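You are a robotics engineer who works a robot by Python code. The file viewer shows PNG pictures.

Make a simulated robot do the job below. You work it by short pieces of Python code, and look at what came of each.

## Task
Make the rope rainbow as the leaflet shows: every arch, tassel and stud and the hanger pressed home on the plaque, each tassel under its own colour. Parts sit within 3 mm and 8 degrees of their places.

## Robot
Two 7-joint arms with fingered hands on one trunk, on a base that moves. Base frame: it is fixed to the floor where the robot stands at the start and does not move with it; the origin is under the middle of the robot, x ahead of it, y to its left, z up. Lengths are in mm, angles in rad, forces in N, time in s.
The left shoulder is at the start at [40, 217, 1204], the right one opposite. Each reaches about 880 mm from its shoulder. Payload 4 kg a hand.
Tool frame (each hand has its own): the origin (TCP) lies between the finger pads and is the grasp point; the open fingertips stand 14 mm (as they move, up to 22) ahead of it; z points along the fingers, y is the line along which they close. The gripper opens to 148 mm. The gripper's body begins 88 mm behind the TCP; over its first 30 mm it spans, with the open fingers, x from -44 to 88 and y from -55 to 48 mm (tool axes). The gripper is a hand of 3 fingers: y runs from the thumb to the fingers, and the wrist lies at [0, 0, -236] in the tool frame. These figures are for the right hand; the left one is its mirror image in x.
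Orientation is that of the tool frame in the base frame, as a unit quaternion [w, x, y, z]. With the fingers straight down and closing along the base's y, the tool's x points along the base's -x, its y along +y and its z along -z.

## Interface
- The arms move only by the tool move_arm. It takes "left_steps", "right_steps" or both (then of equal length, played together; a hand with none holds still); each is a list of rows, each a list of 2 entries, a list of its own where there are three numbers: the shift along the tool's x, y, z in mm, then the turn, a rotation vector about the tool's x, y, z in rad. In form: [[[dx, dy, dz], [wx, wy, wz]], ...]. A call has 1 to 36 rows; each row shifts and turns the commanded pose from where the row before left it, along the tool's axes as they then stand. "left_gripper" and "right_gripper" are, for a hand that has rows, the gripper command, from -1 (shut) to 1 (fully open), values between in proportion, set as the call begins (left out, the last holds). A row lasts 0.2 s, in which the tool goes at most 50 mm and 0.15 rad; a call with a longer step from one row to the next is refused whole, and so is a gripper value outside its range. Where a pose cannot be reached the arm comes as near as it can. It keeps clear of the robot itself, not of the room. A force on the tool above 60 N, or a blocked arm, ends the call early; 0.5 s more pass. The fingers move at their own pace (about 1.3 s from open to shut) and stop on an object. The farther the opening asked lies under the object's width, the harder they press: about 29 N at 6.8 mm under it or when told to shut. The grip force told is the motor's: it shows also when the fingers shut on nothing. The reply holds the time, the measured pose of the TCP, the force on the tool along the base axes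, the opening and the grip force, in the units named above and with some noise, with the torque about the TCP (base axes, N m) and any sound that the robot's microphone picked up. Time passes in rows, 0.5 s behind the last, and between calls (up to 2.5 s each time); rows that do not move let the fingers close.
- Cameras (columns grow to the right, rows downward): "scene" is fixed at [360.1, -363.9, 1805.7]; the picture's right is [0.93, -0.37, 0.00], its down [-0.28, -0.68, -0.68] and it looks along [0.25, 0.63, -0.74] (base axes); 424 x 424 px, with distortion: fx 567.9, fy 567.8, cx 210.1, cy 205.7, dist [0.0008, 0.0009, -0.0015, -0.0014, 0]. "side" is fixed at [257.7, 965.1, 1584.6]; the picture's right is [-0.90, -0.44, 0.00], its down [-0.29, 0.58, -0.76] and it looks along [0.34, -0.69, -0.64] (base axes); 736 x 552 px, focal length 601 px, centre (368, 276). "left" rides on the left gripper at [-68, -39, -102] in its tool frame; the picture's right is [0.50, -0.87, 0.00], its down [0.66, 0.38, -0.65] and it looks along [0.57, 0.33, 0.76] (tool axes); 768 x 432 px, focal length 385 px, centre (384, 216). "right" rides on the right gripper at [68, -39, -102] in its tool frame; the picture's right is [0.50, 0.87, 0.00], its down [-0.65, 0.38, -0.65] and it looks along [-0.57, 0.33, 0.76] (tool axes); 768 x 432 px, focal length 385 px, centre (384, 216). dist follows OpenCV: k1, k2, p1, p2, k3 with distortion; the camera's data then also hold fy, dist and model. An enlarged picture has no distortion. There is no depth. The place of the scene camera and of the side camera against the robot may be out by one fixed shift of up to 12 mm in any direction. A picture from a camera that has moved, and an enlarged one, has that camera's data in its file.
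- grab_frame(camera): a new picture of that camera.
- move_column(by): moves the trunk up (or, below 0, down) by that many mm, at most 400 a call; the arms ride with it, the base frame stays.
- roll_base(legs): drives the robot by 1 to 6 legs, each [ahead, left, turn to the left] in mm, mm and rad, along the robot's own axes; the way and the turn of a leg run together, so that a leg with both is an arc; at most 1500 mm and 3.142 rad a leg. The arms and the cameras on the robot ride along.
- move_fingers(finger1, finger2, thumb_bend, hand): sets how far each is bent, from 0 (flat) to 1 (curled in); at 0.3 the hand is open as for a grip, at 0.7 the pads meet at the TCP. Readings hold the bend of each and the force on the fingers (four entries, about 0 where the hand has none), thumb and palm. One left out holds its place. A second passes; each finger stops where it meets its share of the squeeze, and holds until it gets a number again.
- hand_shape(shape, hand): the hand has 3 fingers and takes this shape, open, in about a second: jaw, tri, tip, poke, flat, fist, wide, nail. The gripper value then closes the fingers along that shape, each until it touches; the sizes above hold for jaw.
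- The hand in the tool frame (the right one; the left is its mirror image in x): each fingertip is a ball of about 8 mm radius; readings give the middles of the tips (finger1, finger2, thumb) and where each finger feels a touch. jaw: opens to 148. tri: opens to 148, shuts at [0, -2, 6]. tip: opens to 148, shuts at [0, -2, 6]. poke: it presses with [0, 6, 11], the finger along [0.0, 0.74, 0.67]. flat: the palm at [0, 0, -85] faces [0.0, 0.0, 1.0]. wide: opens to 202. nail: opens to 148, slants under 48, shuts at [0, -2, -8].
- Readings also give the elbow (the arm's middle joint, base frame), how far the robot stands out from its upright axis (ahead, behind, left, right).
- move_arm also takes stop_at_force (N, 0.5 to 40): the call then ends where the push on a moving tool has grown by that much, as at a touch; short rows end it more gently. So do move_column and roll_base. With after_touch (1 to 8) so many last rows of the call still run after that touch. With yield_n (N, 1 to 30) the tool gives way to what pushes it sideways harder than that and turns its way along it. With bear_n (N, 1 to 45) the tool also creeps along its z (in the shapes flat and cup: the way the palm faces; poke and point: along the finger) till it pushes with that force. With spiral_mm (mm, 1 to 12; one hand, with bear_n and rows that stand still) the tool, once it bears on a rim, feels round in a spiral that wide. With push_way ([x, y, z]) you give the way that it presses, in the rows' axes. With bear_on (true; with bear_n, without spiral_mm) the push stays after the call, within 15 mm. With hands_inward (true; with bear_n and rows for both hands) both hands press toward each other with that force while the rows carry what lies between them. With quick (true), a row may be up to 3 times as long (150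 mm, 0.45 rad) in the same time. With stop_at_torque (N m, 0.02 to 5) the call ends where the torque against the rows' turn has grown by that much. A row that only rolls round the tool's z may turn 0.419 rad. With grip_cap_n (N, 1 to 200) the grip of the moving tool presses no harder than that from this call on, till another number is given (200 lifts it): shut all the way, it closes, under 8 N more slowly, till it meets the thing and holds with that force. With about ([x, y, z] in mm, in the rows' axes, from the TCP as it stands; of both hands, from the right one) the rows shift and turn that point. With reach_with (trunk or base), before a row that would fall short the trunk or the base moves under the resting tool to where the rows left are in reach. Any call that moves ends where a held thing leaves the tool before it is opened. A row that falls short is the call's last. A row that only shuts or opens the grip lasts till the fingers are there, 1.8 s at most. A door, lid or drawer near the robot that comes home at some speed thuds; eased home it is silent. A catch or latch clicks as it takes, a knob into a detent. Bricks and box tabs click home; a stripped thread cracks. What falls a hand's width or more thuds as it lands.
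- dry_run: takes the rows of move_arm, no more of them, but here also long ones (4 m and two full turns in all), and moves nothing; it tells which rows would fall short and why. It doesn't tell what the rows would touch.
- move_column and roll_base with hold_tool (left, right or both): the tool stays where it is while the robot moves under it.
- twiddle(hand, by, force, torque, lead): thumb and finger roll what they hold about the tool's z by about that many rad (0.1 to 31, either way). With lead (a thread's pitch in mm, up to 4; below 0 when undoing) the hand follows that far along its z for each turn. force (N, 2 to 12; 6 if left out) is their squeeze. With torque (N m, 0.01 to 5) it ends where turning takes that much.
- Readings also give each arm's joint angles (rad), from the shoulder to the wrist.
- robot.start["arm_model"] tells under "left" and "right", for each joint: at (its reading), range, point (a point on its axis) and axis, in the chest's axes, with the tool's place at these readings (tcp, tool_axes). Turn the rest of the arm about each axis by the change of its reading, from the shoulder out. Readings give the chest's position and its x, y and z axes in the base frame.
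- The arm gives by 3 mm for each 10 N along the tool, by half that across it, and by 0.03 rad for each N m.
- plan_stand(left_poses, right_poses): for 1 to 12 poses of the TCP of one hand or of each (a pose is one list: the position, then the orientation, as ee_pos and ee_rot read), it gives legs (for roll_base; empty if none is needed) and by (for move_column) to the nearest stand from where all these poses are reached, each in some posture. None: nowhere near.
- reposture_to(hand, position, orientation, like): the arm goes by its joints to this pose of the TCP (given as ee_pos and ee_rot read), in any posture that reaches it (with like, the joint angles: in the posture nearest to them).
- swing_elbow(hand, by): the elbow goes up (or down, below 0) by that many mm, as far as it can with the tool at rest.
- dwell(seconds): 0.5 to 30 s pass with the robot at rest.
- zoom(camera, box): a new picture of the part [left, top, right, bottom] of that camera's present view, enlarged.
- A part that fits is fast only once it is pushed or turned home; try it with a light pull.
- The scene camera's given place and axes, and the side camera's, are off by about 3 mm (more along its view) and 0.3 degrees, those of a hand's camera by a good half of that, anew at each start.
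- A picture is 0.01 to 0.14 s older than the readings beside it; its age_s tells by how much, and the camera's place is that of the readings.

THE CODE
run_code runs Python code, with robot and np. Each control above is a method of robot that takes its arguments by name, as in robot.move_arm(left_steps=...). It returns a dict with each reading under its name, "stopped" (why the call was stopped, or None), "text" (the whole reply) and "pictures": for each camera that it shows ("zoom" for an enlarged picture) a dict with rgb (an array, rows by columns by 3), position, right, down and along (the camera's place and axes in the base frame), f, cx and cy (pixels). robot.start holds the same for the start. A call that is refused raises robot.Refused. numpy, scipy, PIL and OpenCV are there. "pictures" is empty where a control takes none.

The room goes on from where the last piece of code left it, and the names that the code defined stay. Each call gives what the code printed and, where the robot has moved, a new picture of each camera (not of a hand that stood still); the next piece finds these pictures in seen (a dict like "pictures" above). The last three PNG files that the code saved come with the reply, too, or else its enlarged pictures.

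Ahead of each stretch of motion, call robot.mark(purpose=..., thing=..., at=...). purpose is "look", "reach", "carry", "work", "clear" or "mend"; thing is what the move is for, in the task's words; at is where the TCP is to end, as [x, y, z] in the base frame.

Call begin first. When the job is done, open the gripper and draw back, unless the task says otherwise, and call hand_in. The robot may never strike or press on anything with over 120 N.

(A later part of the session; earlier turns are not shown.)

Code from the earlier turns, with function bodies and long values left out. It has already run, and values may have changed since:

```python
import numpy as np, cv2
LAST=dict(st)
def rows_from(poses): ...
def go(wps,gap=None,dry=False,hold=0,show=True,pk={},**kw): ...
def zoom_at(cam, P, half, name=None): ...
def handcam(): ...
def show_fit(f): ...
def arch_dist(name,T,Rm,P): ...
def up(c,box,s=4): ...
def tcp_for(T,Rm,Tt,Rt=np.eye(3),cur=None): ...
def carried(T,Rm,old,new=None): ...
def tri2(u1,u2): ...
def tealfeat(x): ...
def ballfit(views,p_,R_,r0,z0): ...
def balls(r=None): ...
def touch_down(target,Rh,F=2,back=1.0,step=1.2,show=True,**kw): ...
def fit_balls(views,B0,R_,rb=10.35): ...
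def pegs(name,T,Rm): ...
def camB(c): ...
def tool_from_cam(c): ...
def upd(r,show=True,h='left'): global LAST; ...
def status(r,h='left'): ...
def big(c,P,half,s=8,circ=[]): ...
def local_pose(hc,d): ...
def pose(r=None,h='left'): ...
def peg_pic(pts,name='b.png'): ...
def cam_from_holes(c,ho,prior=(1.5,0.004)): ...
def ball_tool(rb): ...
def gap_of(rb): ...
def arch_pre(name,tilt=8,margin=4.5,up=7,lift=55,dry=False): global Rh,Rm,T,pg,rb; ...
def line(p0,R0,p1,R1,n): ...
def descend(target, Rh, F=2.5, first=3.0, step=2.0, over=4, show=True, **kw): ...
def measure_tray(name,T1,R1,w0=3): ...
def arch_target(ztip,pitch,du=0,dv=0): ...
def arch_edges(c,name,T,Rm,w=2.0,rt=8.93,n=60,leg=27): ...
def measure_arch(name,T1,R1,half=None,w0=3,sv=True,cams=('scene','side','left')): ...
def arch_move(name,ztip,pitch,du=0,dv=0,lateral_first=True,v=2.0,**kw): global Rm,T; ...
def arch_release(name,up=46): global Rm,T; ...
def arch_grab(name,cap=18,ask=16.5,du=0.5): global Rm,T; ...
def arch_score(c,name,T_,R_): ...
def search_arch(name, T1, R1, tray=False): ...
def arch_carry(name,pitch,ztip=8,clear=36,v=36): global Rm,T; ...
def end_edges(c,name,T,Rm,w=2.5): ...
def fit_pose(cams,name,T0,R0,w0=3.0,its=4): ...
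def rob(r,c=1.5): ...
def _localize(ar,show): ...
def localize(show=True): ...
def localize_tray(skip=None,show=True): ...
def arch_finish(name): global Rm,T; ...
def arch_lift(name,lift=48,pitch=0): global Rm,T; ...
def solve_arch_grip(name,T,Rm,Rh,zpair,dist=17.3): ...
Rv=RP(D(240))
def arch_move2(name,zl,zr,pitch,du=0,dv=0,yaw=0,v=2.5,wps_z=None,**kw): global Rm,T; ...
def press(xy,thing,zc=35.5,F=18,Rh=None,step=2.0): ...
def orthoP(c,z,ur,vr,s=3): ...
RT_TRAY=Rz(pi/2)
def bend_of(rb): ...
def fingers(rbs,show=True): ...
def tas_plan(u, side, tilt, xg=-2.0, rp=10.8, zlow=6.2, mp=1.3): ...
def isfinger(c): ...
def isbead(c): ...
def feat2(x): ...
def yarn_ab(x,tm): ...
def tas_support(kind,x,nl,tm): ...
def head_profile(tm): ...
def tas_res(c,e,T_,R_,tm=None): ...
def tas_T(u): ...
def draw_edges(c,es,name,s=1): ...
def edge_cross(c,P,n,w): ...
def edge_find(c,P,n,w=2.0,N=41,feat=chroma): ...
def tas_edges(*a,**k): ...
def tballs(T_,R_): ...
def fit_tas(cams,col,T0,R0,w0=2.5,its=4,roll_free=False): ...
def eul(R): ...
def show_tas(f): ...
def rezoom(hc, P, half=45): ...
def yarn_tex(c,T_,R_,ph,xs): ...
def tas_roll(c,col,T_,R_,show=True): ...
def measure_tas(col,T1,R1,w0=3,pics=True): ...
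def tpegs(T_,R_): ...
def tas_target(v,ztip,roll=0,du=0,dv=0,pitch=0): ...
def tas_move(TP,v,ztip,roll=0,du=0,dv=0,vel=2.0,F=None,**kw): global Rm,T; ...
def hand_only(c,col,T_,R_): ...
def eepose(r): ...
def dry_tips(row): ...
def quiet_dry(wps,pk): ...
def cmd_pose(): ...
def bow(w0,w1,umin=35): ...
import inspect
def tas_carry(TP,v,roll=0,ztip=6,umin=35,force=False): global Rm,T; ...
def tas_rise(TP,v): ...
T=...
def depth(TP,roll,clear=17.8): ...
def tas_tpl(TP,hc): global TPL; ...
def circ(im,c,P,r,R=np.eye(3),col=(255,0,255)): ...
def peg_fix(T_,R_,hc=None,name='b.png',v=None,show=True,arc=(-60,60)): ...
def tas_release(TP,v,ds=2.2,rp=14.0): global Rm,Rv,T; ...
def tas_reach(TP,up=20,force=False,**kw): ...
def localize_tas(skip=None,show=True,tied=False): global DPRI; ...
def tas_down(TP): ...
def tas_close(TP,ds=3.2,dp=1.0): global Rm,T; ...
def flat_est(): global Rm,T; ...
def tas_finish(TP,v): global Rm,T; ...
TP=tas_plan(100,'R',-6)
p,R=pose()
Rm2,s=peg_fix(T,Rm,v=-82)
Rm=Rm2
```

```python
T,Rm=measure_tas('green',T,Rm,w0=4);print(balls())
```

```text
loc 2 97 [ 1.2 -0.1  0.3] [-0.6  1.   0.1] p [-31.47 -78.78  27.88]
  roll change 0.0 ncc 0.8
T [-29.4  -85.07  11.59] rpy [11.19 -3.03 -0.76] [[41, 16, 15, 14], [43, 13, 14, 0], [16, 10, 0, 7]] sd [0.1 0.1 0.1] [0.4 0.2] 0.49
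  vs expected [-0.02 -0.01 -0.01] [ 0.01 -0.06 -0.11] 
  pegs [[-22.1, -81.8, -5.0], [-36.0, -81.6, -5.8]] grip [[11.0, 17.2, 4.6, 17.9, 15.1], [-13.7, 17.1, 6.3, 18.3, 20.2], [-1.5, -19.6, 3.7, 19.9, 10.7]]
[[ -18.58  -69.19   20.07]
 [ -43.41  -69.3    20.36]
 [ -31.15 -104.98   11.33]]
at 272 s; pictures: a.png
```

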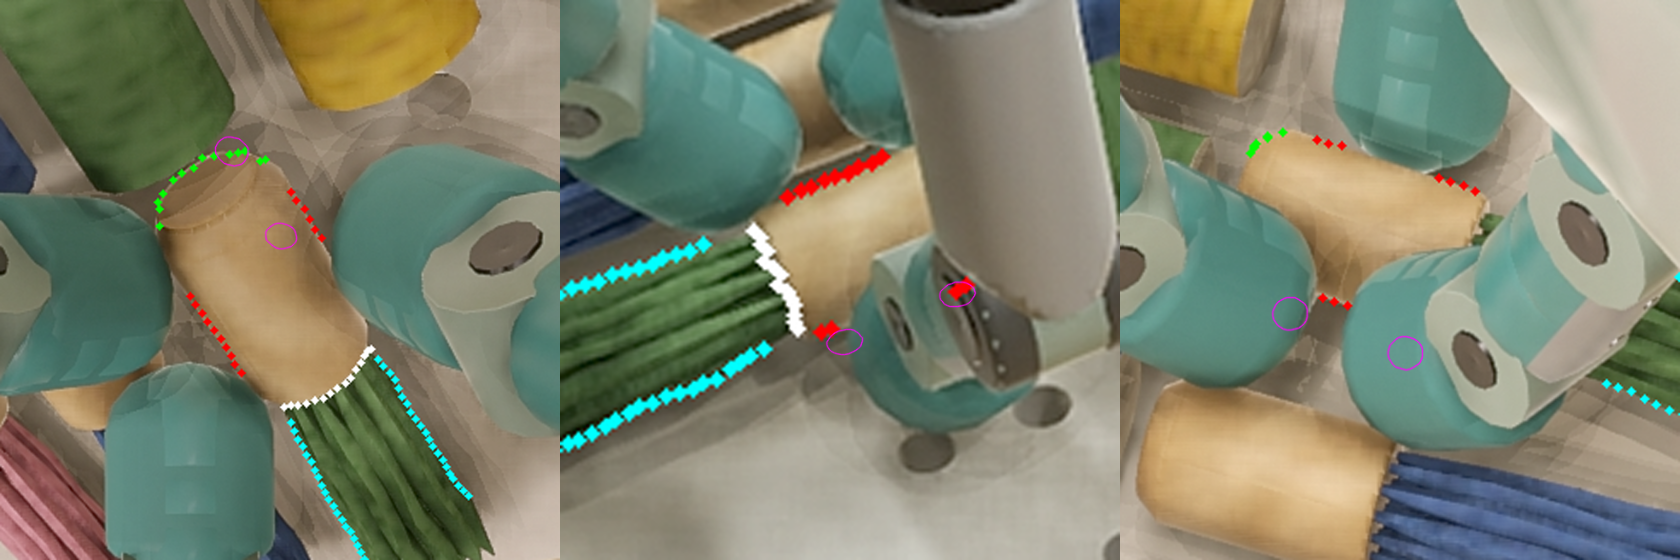

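```python
def tas_finish(TP,v,nudge=False):
    global T,Rm
    sgv=1 if v>0 else -1;p,R=pose();top=np.array([-30.5,v-2.3*sgv,42]);wps=[(p+[0,0,6],R,5)]
    if nudge:
        b=balls()[TP['si']];up=5.5;dv=(v+sgv*np.sqrt(16.3**2-(b[2]+up-11)**2))-b[1];print('nudge',dv)
        wps=[(p+[0,dv*0.3,3.2],R,3),(p+[0,dv,up],R,2.2),(p+[0,dv,up+5],R,4)]
    r=go(wps+[(top,Rv,7)],pk=dict(v=7,w=0.06,acc=8,vend=3,vstart=2.5,blend=1.5 if nudge else 4));localize(False)
    if r['stopped']: go([(top,Rv)],pk=dict(v=7,w=0.06,acc=8,vend=3,vstart=3));localize(False)
    T,Rm=measure_tas(TP['col'],np.array([-28.5,v,8.2]),np.eye(3),w0=4)
    if T[2]<10.3 and abs(T[1]-v)<2 and pose()[0][2]>39:
        ok=press((-30.5,v-2.3*sgv),TP['col']+' tassel',zc=34);localize(False);print('SNAP',ok);return ok
    return False
tas_finish(TP,-82,nudge=True)
```

```text
nudge 7.755714945770322
t=275.0 p=[-28.87 -77.96  42.88] psi=90.00 z=[0.003, -0.002] F=[ 0.4  0.5 -0.6] gap=16.9 grip=0.1 ff=[0.1, 0.0, 0.0] q=[1.6, 1.9, -1.9, 2.3, -2.3, 1.6, -1.2]
  loc 5 151 [0.8 0.7 1.3] [-0.   0.2  0.6] p [-30.49 -77.96  42.32]
  roll change -0.5 ncc 0.84
T [-29.28 -81.66   7.54] rpy [-0.5   0.74  0.7 ] [[35, 18, 14, 15], [44, 12, 13, 1], [26, 8, 0, 0]] sd [0.1 0.1 0.2] [0.4 0.2] 0.39
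  vs expected [-0.78  0.34 -0.66] [-0.5   0.74  0.7 ] 
  pegs [[-23.1, -81.7, -9.8], [-37.1, -81.9, -9.7]] grip [[11.3, 11.1, 25.5, 27.8, 66.6], [-14.6, 11.3, 25.2, 27.7, 65.9], [-1.2, -24.8, 25.0, 35.3, 45.2]]
t=277.4 p=[-30.21 -80.64  34.71] psi=89.98 z=[0.003, -0.003] F=[-0.6  0.1  2.6] gap=0.1 grip=13.2 ff=[0.1, 0.0, 0.1] q=[1.6, 1.9, -1.9, 2.3, -2.3, 1.5, -1.2]
   >> heard: snap
   >> stopped in row 10 (left hand): the force on the tool changed by as much as was asked; the commanded pose now lies on the row's line, as far along as the tool got
SNAP True
at 277 s; pictures: scene, left, side, a.png
```

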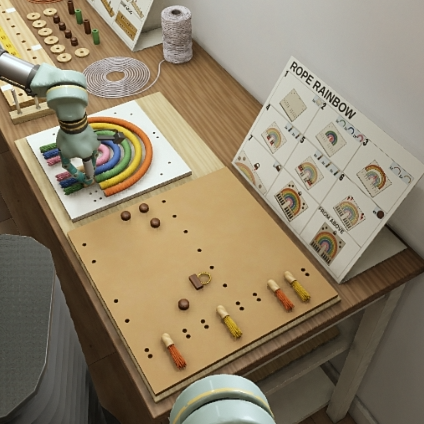

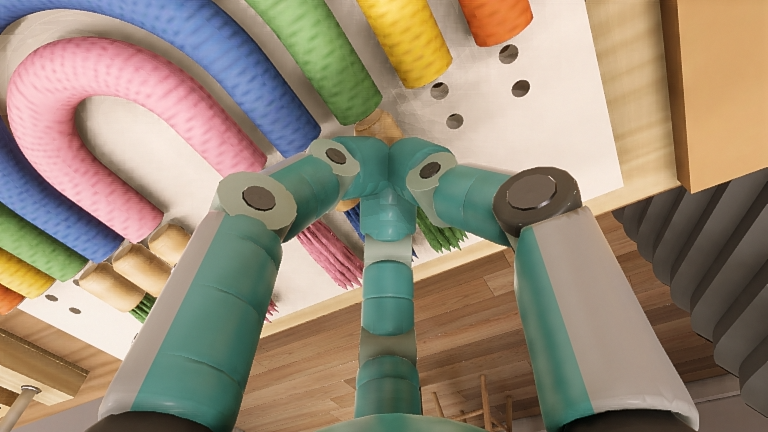

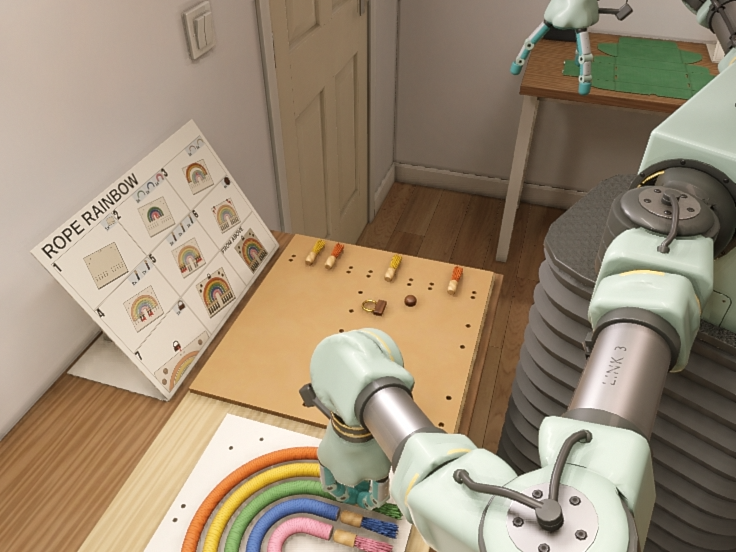

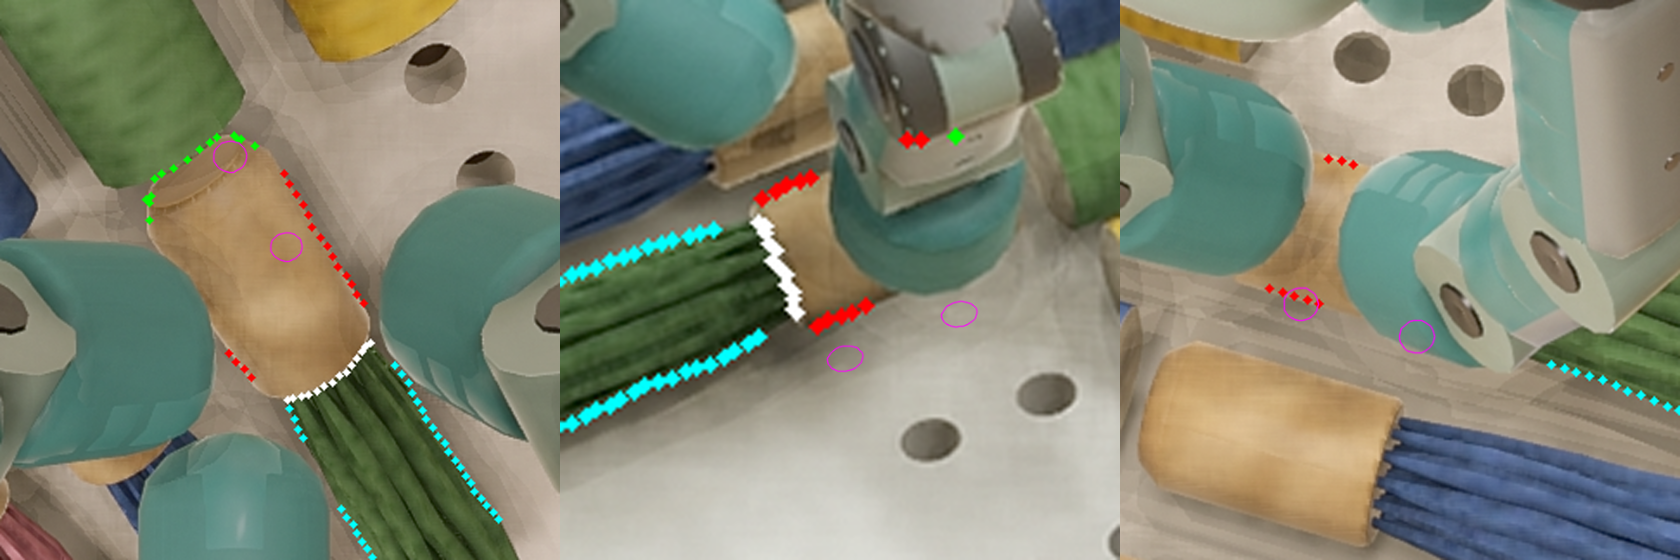

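```python
def tas_down(TP):
    si=TP['si'];pr=[i for i in range(3) if i!=si];p,R=pose();Bp=TP['B'];B=balls();Rh=TP['Rh']
    tg=TP['pg'].copy();tg[0]=p[0]+Bp[pr,0].mean()-TP['sg']*1.5-B[pr,0].mean();tg[1]=p[1]+(Bp[pr,1].mean()+0.5-B[pr,1].mean())*0.8
    mid=np.r_[tg[:2],p[2]-4];end=tg-[0,0,4]
    ps=[(p,R)]+line(p,R,mid,Rh,max(1,int(np.ceil(np.linalg.norm(mid-p)/3))))+line(mid,Rh,end,Rh,int(np.ceil((mid[2]-end[2])/2.4)))+[(end+[0,0,1.0],Rh)]
    r=upd(robot.move_arm(left_steps=rows_from(ps),stop_at_force=2.2,after_touch=1))
    localize_tas(tied=True);q=tballs(tas_T(TP['u']),RT_TRAY);print(q,r.get('left_touch'))
    return 4.7<balls()[:,2].min()<8.0 and np.linalg.norm(r['left_force'])<2
print([k for k in LAST if 'force' in k])
TP=tas_plan(60,'L',-6);ok=tas_reach(TP)
```

```text
['left_contact_force', 'left_grip_force', 'left_finger forces', 'right_contact_force', 'right_grip_force', 'right_finger forces']
t=283.4 p=[  71.51 -538.45   38.7 ] psi=-119.76 z=[0.102, 0.008] F=[-0.4 -0.4 -0.3] gap=17.3 grip=0.0 ff=[0.0, 0.1, 0.1] q=[1.4, 0.5, -1.6, 1.8, -2.5, 1.9, 2.2]
[[-23.6, 13.8, 5.8], [8.4, 4.4, 6.9], [-0.2, -7.2, 5.8]] [0.6, 0.69, 0.7]
  loc 93 [-1.2 -1.3 -0.6] [ 0.8  0.3 -1.9] p [  69.85 -537.89   38.18]
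  err [-0.67  0.61 -0.55] [[-1.5, 19.7, 21.0, 28.8, 46.8], [-12.1, -17.6, 23.6, 29.4, 53.2], [7.9, -15.8, 24.7, 29.3, 57.4]]
T [  60.14 -536.52    4.82] rpy [ 0.   -0.83 89.99] [[14, 19, 3, 15], [44, 21, 9, 6]] sd [0.1 0.2 0.3] [1.3 0.5] 0.53
at 285 s; pictures: scene, left, side, c.png
```

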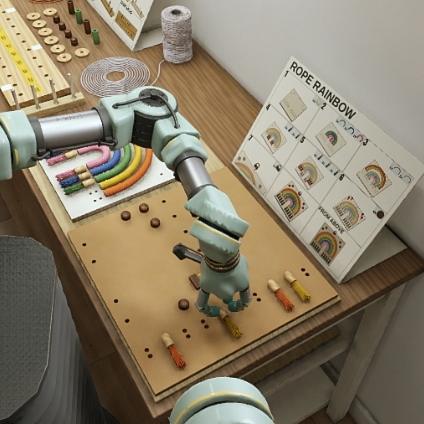

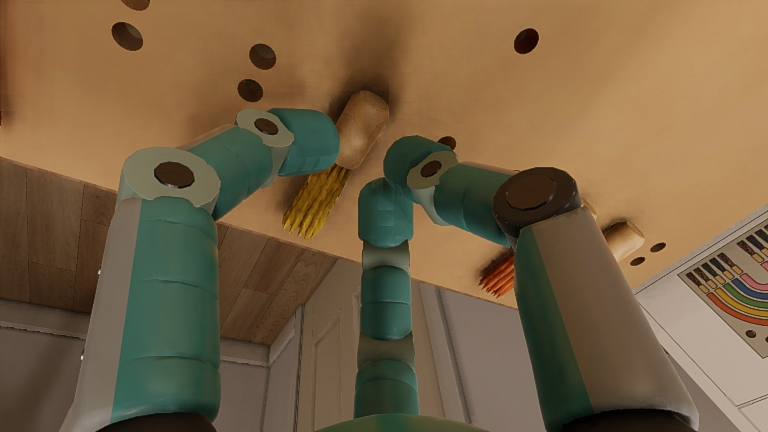

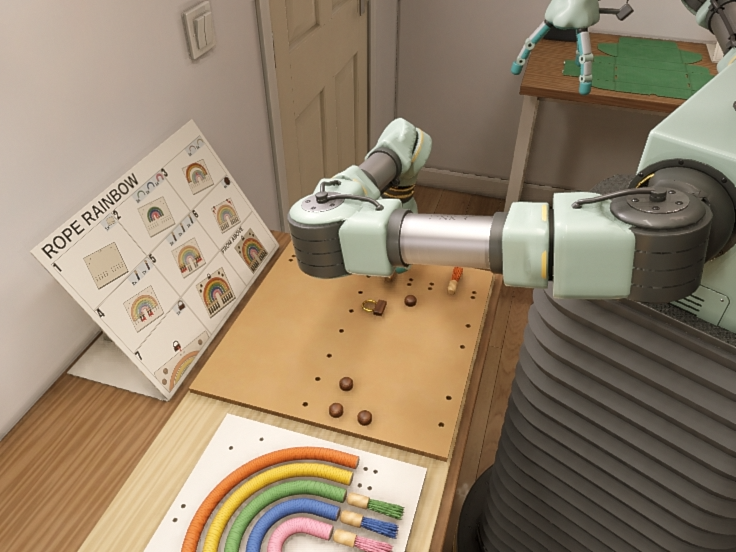

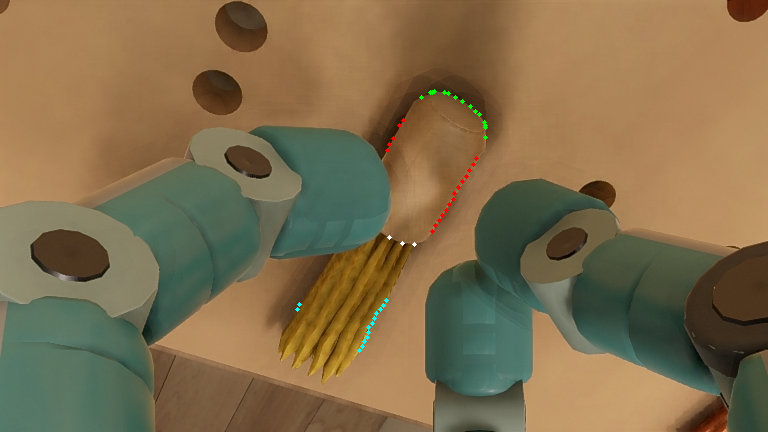

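```python
src=inspect.getsource(tas_down).replace("r['left_force']","r['left_contact_force']");exec(src)
if tas_down(TP): tas_close(TP,ds=4.0)
```

```text
t=287.4 p=[  72.63 -538.2    19.18] psi=-119.60 z=[0.103, -0.003] F=[0.4 1.2 2. ] gap=17.3 grip=1.0 ff=[1.9, 0.0, 0.1] q=[1.3, 0.5, -1.6, 1.8, -2.5, 1.8, 2.2]
   >> stopped in row 12 (left hand): the force on the tool changed by as much as was asked; the commanded pose now lies on the row's line, as far along as the tool got
  loc 77 [-1.5 -1.2 -0.5] [ 0.7 -0.1 -2.1] p [  70.69 -537.79   18.51]
[[-0.7, 18.9, 1.1, 19.0, 3.2], [-12.2, -18.5, 4.0, 18.9, 12.3], [7.9, -16.6, 4.9, 17.3, 16.4]] [[-23.3, 13.2, 15.3], None, None]
at 287 s; pictures: scene, left, side
```

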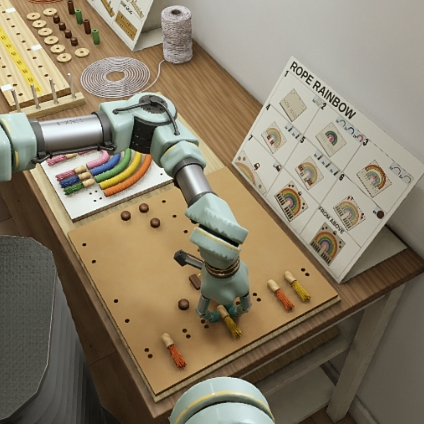

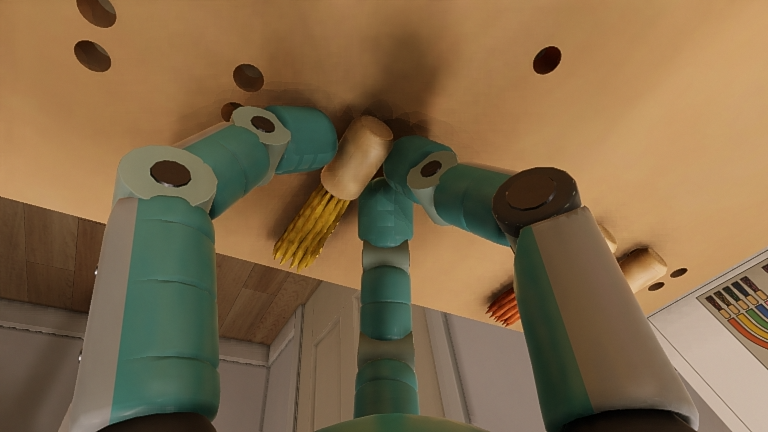

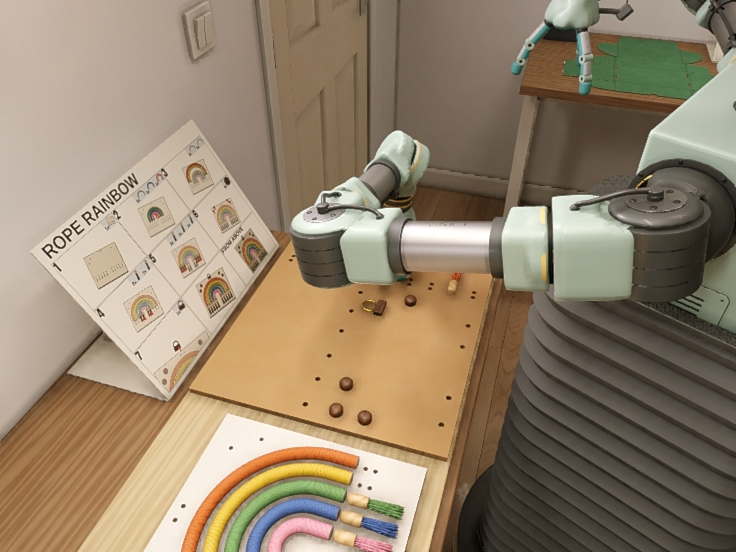

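```python
exec(src.replace('end+[0,0,1.0]','end+[0,0,2.0]'))
p,R=pose();go([(p+[0,0,1.2],R)],pk=dict(v=2,acc=5,vend=2,vstart=2));tas_close(TP,ds=4.0)
```

```text
t=288.2 p=[  72.2  -537.69   19.57] psi=-119.88 z=[0.105, -0.004] F=[-0.5 -0.1  0.7] gap=20.7 grip=0.4 ff=[0.5, 0.0, 0.1] q=[1.3, 0.5, -1.6, 1.8, -2.5, 1.8, 2.2]
t=289.6 p=[  73.29 -537.97   18.88] psi=-120.35 z=[0.107, -0.006] F=[-0.9  0.9  1.6] gap=16.1 grip=3.7 ff=[5.5, 1.7, 0.0] q=[1.3, 0.5, -1.6, 1.8, -2.5, 1.8, 2.2]
[[-20.9, 14.0, 7.2], [6.8, 3.6, 6.1], [-0.6, -8.8, 5.6]] [0.6, 0.7, 0.69] [[-20.3, 9.6, 13.6], [1.4, 2.8, 7.5], None]
  loc 12 [-0.9 -0.9 -0.8] [-0.   1.  -1.8] p [  72.01 -537.3    18.69]
  roll change 6.5 ncc 0.92
T [  61.73 -537.56    4.35] rpy [ 6.45 -1.39 94.46] [[13, 11, 6, 12], [44, 10, 13, 14]] sd [0.2 0.1 0.2] [0.9 0.4] 0.75
[[0.0, 16.8, -1.2, 16.9, -4.2], [-10.4, -15.4, 7.5, 17.2, 25.9], [9.7, -16.9, 7.5, 18.5, 24.0]]
at 290 s; pictures: scene, side, a.png, b.png
```

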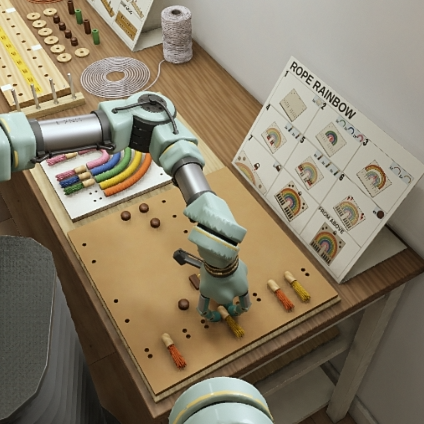

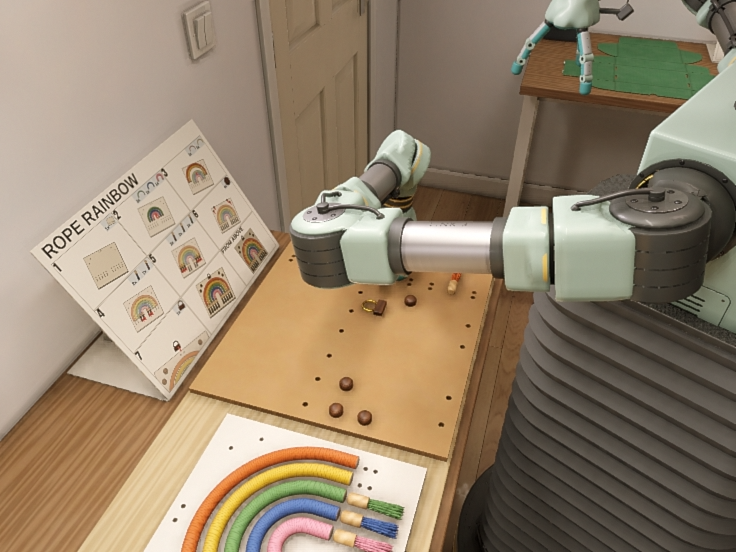

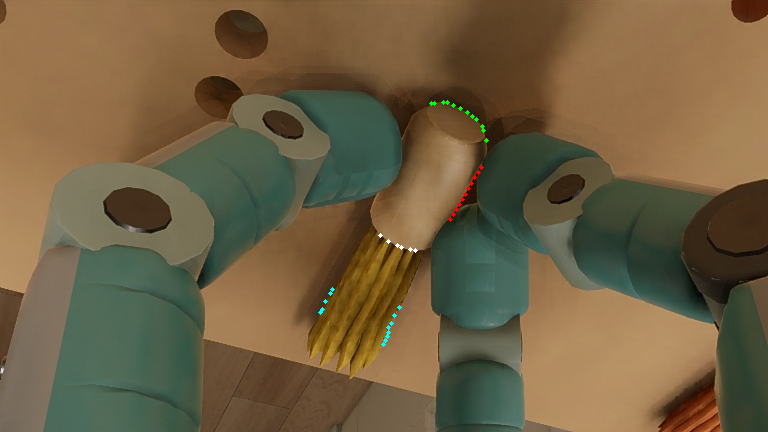

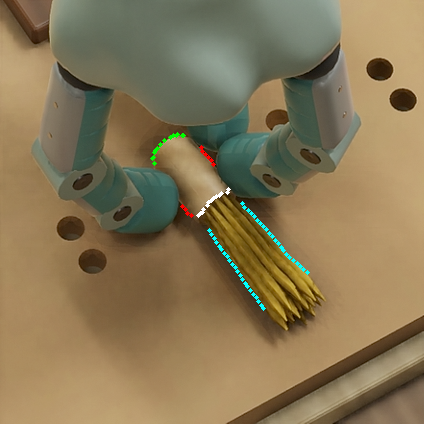

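```python
tas_close(TP,ds=4.6,dp=1.8)
```

```text
t=290.8 p=[  73.09 -537.9    18.81] psi=-120.19 z=[0.109, -0.005] F=[-0.6  0.   2.3] gap=16.4 grip=0.7 ff=[1.5, 0.0, 0.1] q=[1.3, 0.5, -1.6, 1.8, -2.5, 1.8, 2.2]
[[-22.8, 14.0, 6.5], [6.8, 3.6, 6.1], [-0.5, -7.6, 5.1]] [0.6, 0.7, 0.69] [[-21.1, 11.3, 11.8], None, None]
  loc 20 [-0.9 -0.9 -0.7] [-0.1  0.9 -1.8] p [  71.82 -537.34   18.64]
  roll change 0.5 ncc 0.91
T [  61.53 -537.7     4.67] rpy [ 0.45 -1.44 94.21] [[9, 12, 7, 11], [43, 10, 11, 15]] sd [0.1 0.1 0.2] [0.9 0.4] 0.44
[[1.1, 18.5, 0.6, 18.5, 1.9], [-10.2, -16.2, 5.5, 17.1, 18.6], [8.9, -16.9, 5.8, 17.9, 19.0]]
at 291 s; pictures: scene, side, a.png, b.png
```

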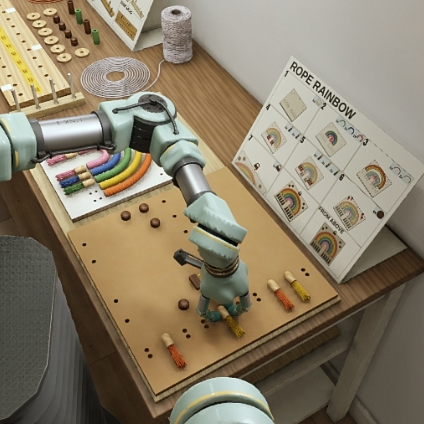

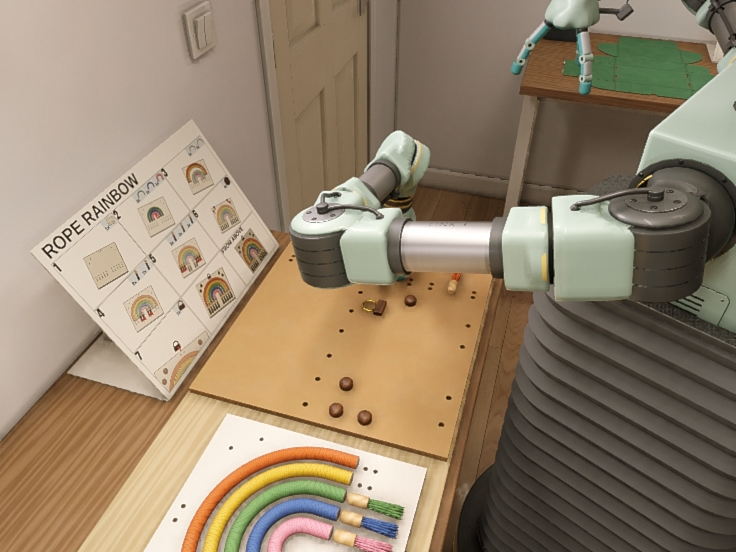

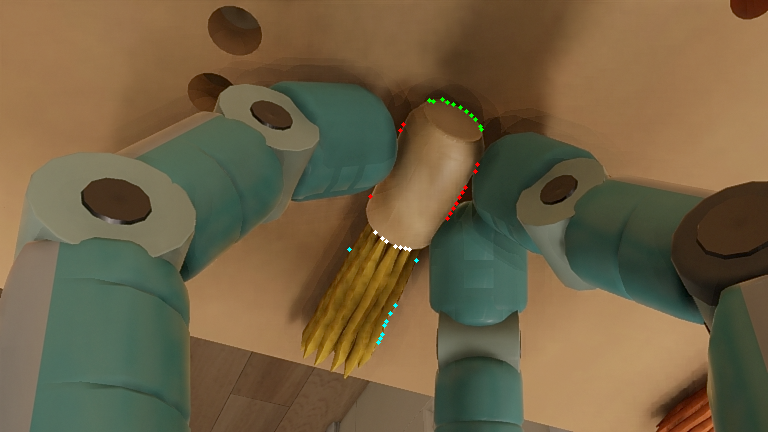

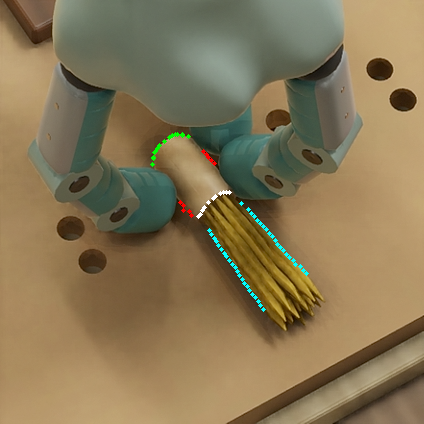

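```python
def tas_close(TP,ds=3.2,dp=None):
    global T,Rm
    rbs=[None if dp is None else TP['rp']-dp]*3;rbs[TP['si']]=TP['rs']-ds
    r=fingers(rbs);print(r['left_fingertips'],r['left_bend'],r.get('left_touch'))
    hc=localize_tas(skip=TP['u'],tied=True);hz=rezoom(hc,tas_T(TP['u'])+[0,-15,0]);cs_=zoom_at('scene',tas_T(TP['u'])+[0,-15,0],40)
    f=fit_tas([hz,cs_],TP['col'],tas_T(TP['u']),RT_TRAY);T,Rm=f[:2];Rm=tas_roll(hz,TP['col'],T,Rm);show_tas((T,Rm)+f[2:]);print(tballs(T,Rm))
    draw_edges(hz,[e for c,e in f[2] if c is hz],'a.png');draw_edges(cs_,[e for c,e in f[2] if c is cs_],'b.png')
tas_close(TP,ds=3.6)
```

```text
t=291.7 p=[  72.56 -537.8    19.02] psi=-120.20 z=[0.108, -0.005] F=[-0.4 -0.2  2.5] gap=14.8 grip=1.6 ff=[3.5, 0.1, 0.0] q=[1.3, 0.5, -1.6, 1.8, -2.5, 1.8, 2.2]
[[-21.9, 12.9, 7.3], [6.8, 3.6, 6.1], [-0.5, -7.6, 5.1]] [0.6, 0.7, 0.69] [[-18.7, 9.6, 11.2], None, None]
  loc 18 [-0.8 -1.  -0.8] [ 0.   1.1 -1.9] p [  71.36 -537.08   18.82]
  roll change 1.0 ncc 0.93
T [  61.77 -537.5     4.57] rpy [ 0.97 -1.19 93.  ] [[11, 10, 8, 11], [43, 10, 10, 14]] sd [0.1 0.1 0.2] [0.9 0.4] 0.52
[[1.2, 17.8, 0.1, 17.8, 0.3], [-9.7, -15.7, 5.8, 16.7, 20.4], [9.4, -15.9, 6.3, 17.1, 21.5]]
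at 292 s; pictures: scene, side, a.png, b.png
```

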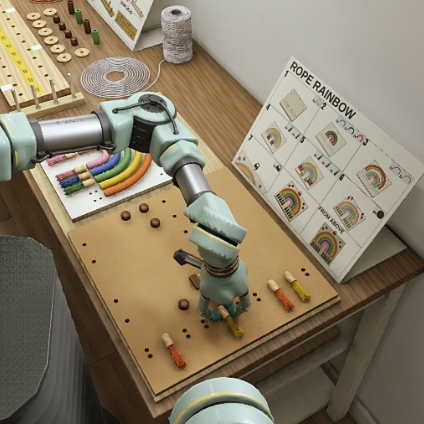

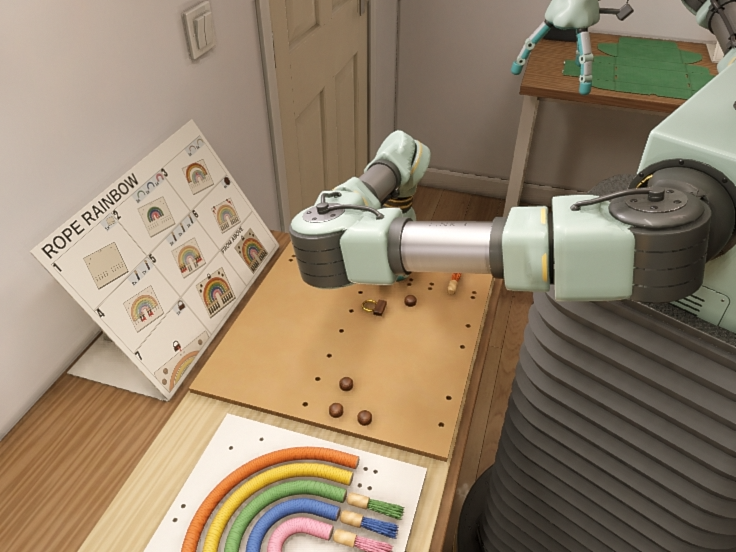

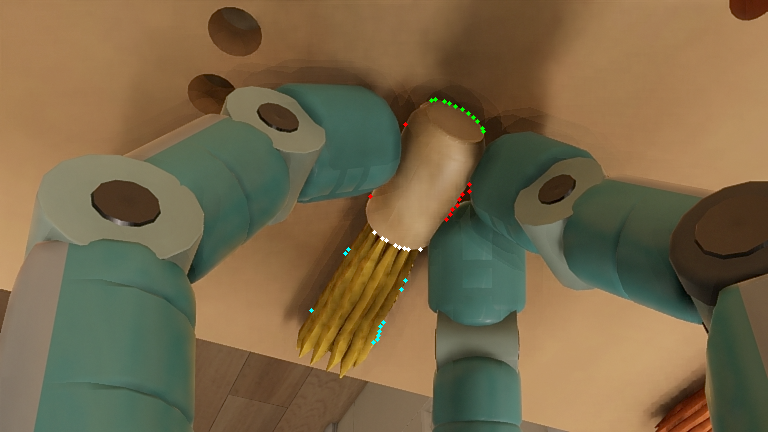

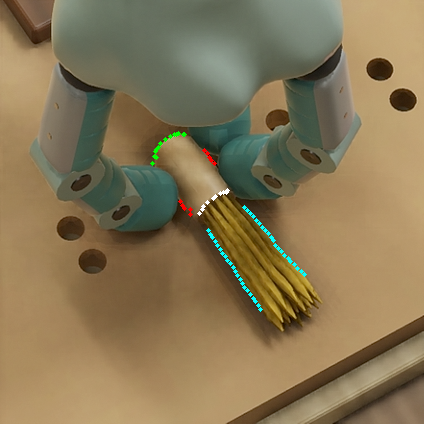

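```python
def tas_look(TP):
    global T,Rm
    hc=localize_tas(skip=TP['u'],tied=True);hz=rezoom(hc,tas_T(TP['u'])+[0,-15,0]);cs_=zoom_at('scene',tas_T(TP['u'])+[0,-15,0],40)
    f=fit_tas([hz,cs_],TP['col'],tas_T(TP['u']),RT_TRAY);T,Rm=f[:2];Rm=tas_roll(hz,TP['col'],T,Rm);show_tas((T,Rm)+f[2:]);print(tballs(T,Rm))
    draw_edges(hz,[e for c,e in f[2] if c is hz],'a.png');draw_edges(cs_,[e for c,e in f[2] if c is cs_],'b.png')
p,R=pose();r=go([(p+[-1.0,-0.8,1.5],R)],pk=dict(v=2,acc=5,vend=2,vstart=2),hold=2);print(r['left_fingertips'],r.get('left_touch'));tas_look(TP)
```

```text
t=292.4 p=[  71.22 -539.07   20.64] psi=-120.19 z=[0.11, -0.005] F=[-0.1  0.1  0. ] gap=14.7 grip=0.5 ff=[1.7, 0.1, 0.0] q=[1.3, 0.5, -1.6, 1.8, -2.5, 1.8, 2.2]
[[-21.9, 11.4, 7.4], [6.5, 4.2, 5.2], [-0.5, -7.6, 5.1]] [[-14.8, 9.3, 7.9], None, None]
  loc 17 [-0.8 -1.5 -0.8] [ 1.2  1.2 -2.2] p [  69.75 -537.8    20.09]
  roll change -2.0 ncc 0.91
T [  60.4  -537.76    5.86] rpy [-2.04 -2.18 92.19] [[8, 10, 6, 11], [43, 8, 12, 14]] sd [0.1 0.1 0.2] [0.9 0.4] 0.48
[[1.7, 17.2, 0.9, 17.2, 2.9], [-10.2, -15.3, 6.0, 16.4, 21.6], [9.2, -15.9, 5.3, 16.7, 18.4]]
at 293 s; pictures: scene, side, a.png, b.png
```

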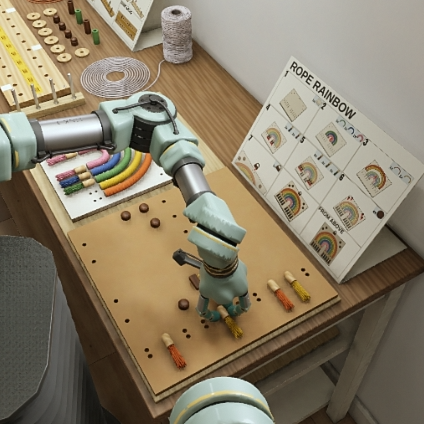

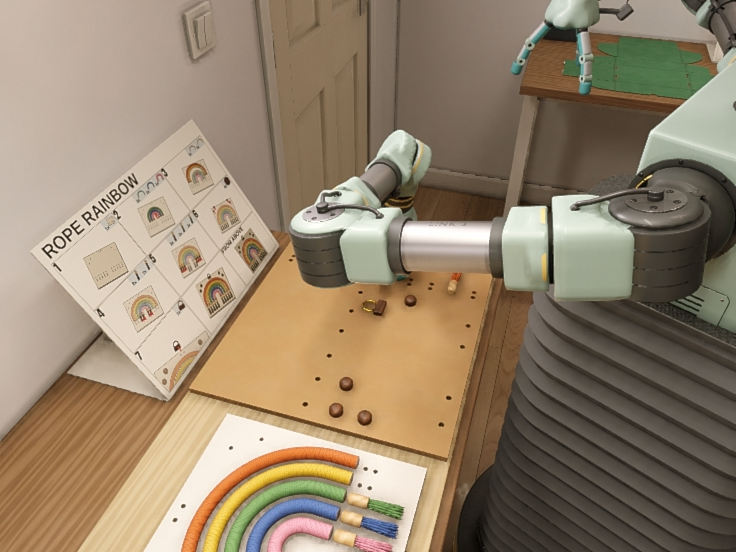

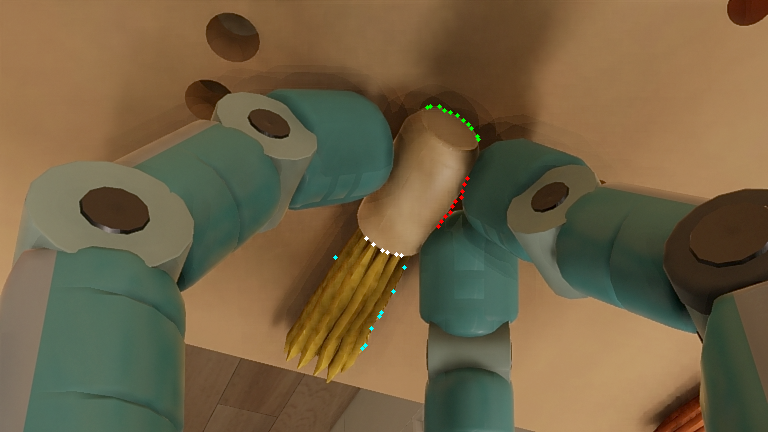

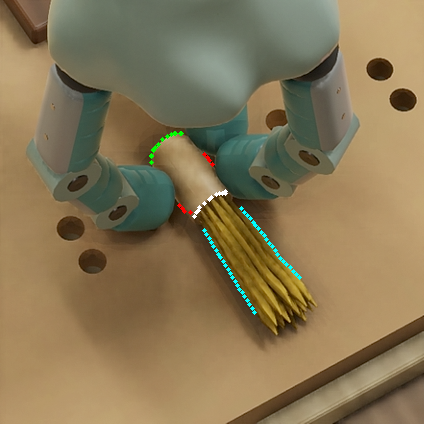

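```python
tas_close(TP,ds=3.6)
```

```text
t=293.9 p=[  71.14 -539.01   20.98] psi=-120.21 z=[0.111, -0.005] F=[ 0.2  0.5 -0.1] gap=13.9 grip=3.2 ff=[3.0, 0.0, 2.8] q=[1.3, 0.5, -1.6, 1.8, -2.5, 1.8, 2.2]
[[-21.9, 11.8, 6.9], [7.0, 4.5, 5.8], [0.3, -5.9, 5.3]] [0.61, 0.7, 0.7] [[-15.8, 9.5, 8.7], None, [-0.9, -3.0, 7.1]]
  loc 17 [-0.8 -1.4 -0.8] [ 1.1  1.3 -2.1] p [  69.79 -537.83   20.4 ]
  roll change 1.0 ncc 0.89
T [  60.57 -538.14    6.04] rpy [ 0.97 -2.14 91.55] [[7, 8, 7, 11], [43, 8, 11, 14]] sd [0.1 0.1 0.2] [0.9 0.4] 0.37
[[1.6, 17.6, 0.6, 17.6, 1.9], [-10.2, -15.2, 6.4, 16.5, 22.8], [7.9, -15.2, 6.1, 16.3, 21.9]]
at 294 s; pictures: scene, side, a.png, b.png
```

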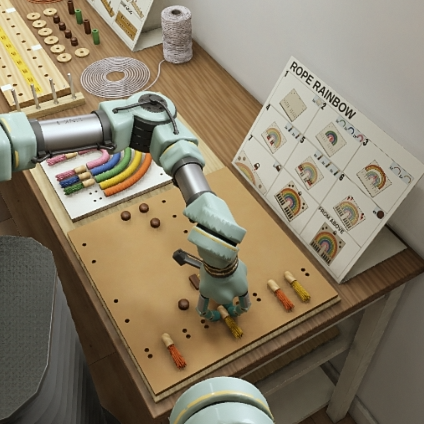

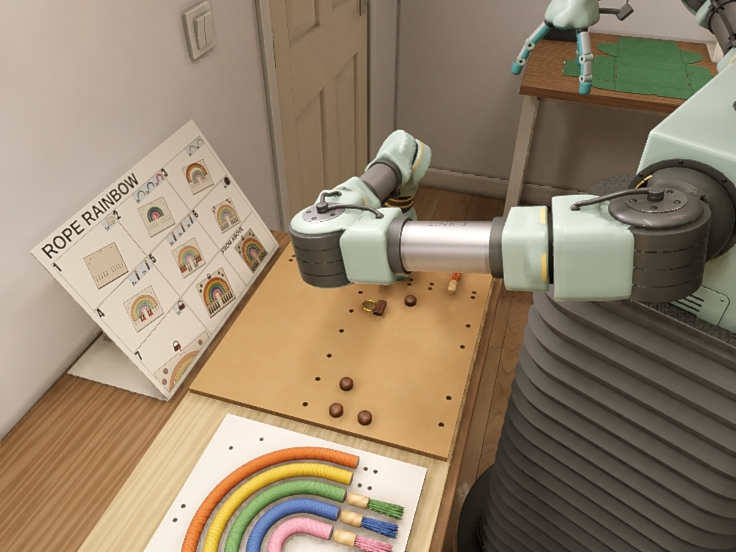

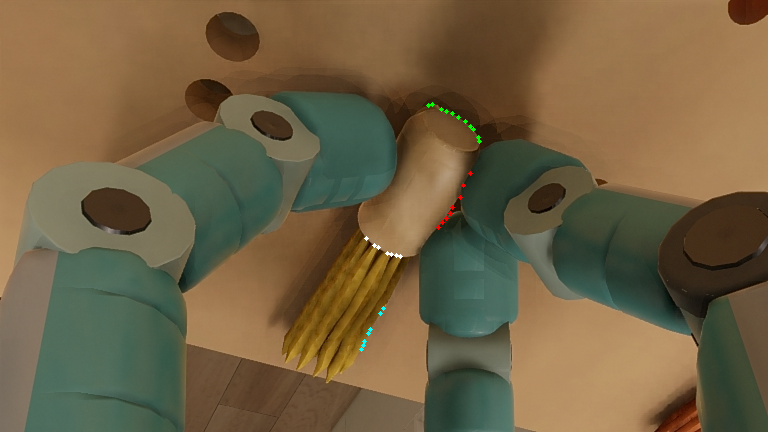

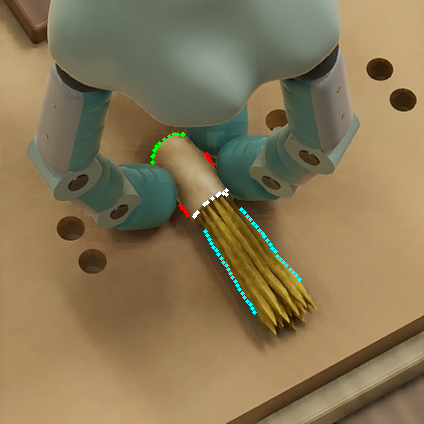

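```python
r=fingers([None,8.0,None]);tas_look(TP)
if min(r['left_finger forces'][:2])>1.0:
    tas_carry(TP,108,roll=-5,ztip=5.5)
    Rm2,s=peg_fix(T,Rm,v=108);print(balls())
```

```text
t=295.3 p=[  71.2  -539.24   20.9 ] psi=-120.21 z=[0.111, -0.005] F=[-0.2  0.2 -0.1] gap=13.5 grip=4.0 ff=[4.2, 0.0, 4.0] q=[1.3, 0.5, -1.6, 1.8, -2.5, 1.8, 2.2]
  loc 17 [-0.7 -1.6 -0.8] [ 1.3  1.4 -2.3] p [  69.86 -537.91   20.24]
  roll change 1.0 ncc 0.9
T [  61.12 -538.1     6.25] rpy [ 0.92 -2.73 93.28] [[7, 6, 8, 12], [44, 7, 8, 14]] sd [0.1 0.1 0.2] [1.  0.4] 0.34
[[1.2, 17.5, 2.5, 17.7, 8.2], [-10.8, -14.8, 7.1, 16.4, 25.6], [8.5, -15.2, 6.0, 16.4, 21.6]]
at 295 s; pictures: scene, side, a.png, b.png
```

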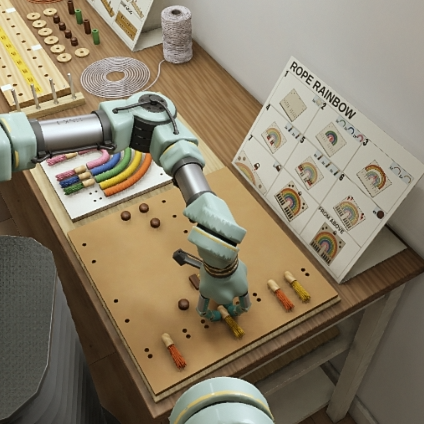

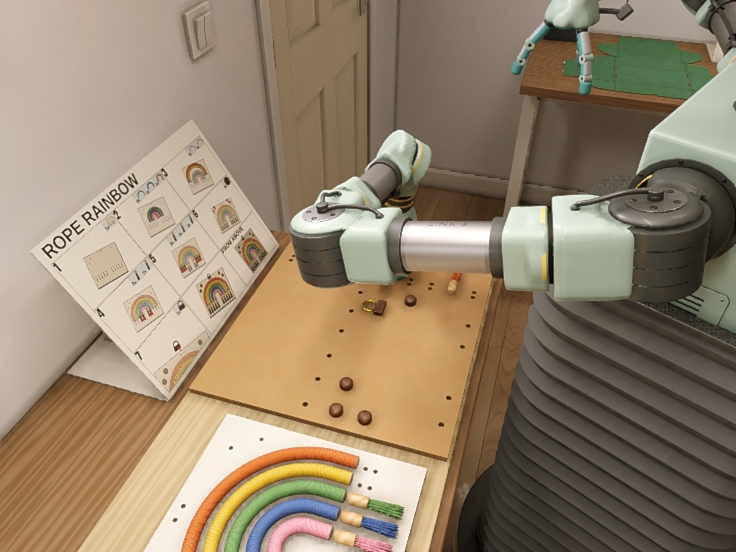

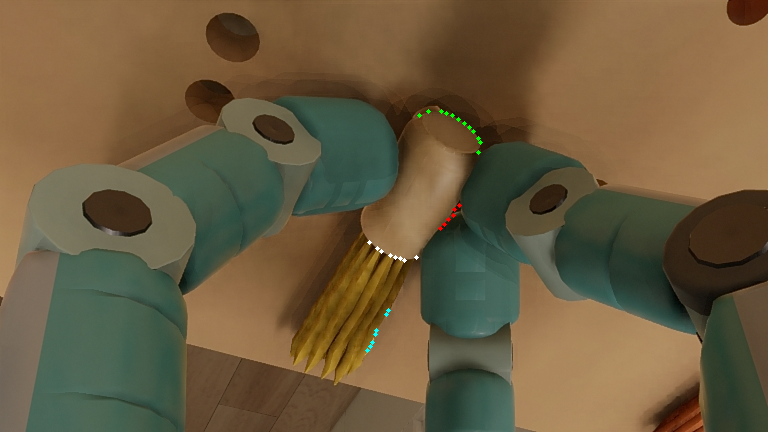

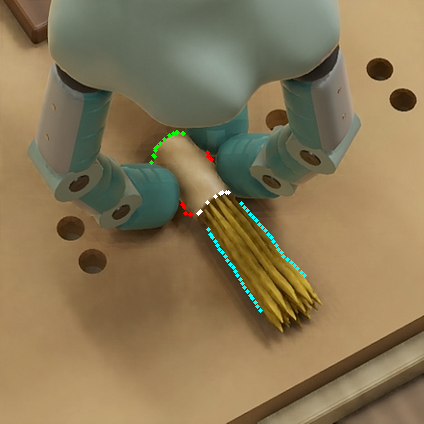

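```python
tas_carry(TP,108,roll=-5,ztip=6)
Rm2,s=peg_fix(T,Rm,v=108);print(balls())
```

```text
cmd-loc [ 1.39 -0.24  0.59] target [-28.05 102.27  38.05]
t=301.5 p=[-27.96 101.69  37.59] psi=147.09 z=[-0.062, -0.205] F=[ 0.1 -0.1 -1.4] gap=11.8 grip=3.4 ff=[3.4, 0.0, 3.8] q=[1.3, 2.0, -1.8, 1.5, -1.6, 1.4, -1.1]
  loc 2 106 [-1.4 -0.4 -0.9] [-1.4  0.1  1.4] p [-27.82 103.31  37.8 ]
  roll change 4.0 ncc 0.81
T [-29.9  109.26  20.52] rpy [-0.74  0.74  0.41] [[38, 3, 13, 12], [39, 0, 0, 0]] sd [0.5 0.3 0.6] [1.  0.5] 0.38
  vs expected [-1.67 -1.39 -2.53] [4.   0.42 0.25] 
  pegs [[-23.7, 109.1, 3.1], [-37.7, 109.0, 3.3]] grip [[2.2, 17.7, 3.0, 18.0, 9.5], [-10.8, -12.7, 9.8, 16.1, 37.6], [9.2, -13.2, 9.6, 16.3, 36.2]]
  peg: px -14 -7 droll 3.2 left dy -2.4 score 7.0 rpy [2.48 0.74 0.41] pegs [[-23.7, 110.0, 3.2], [-37.7, 109.9, 3.3]]
[[-27.74 127.06  23.25]
 [-40.41  96.57  30.63]
 [-20.46  96.26  30.23]]
at 302 s; pictures: scene, left, side, a.png, b.png
```

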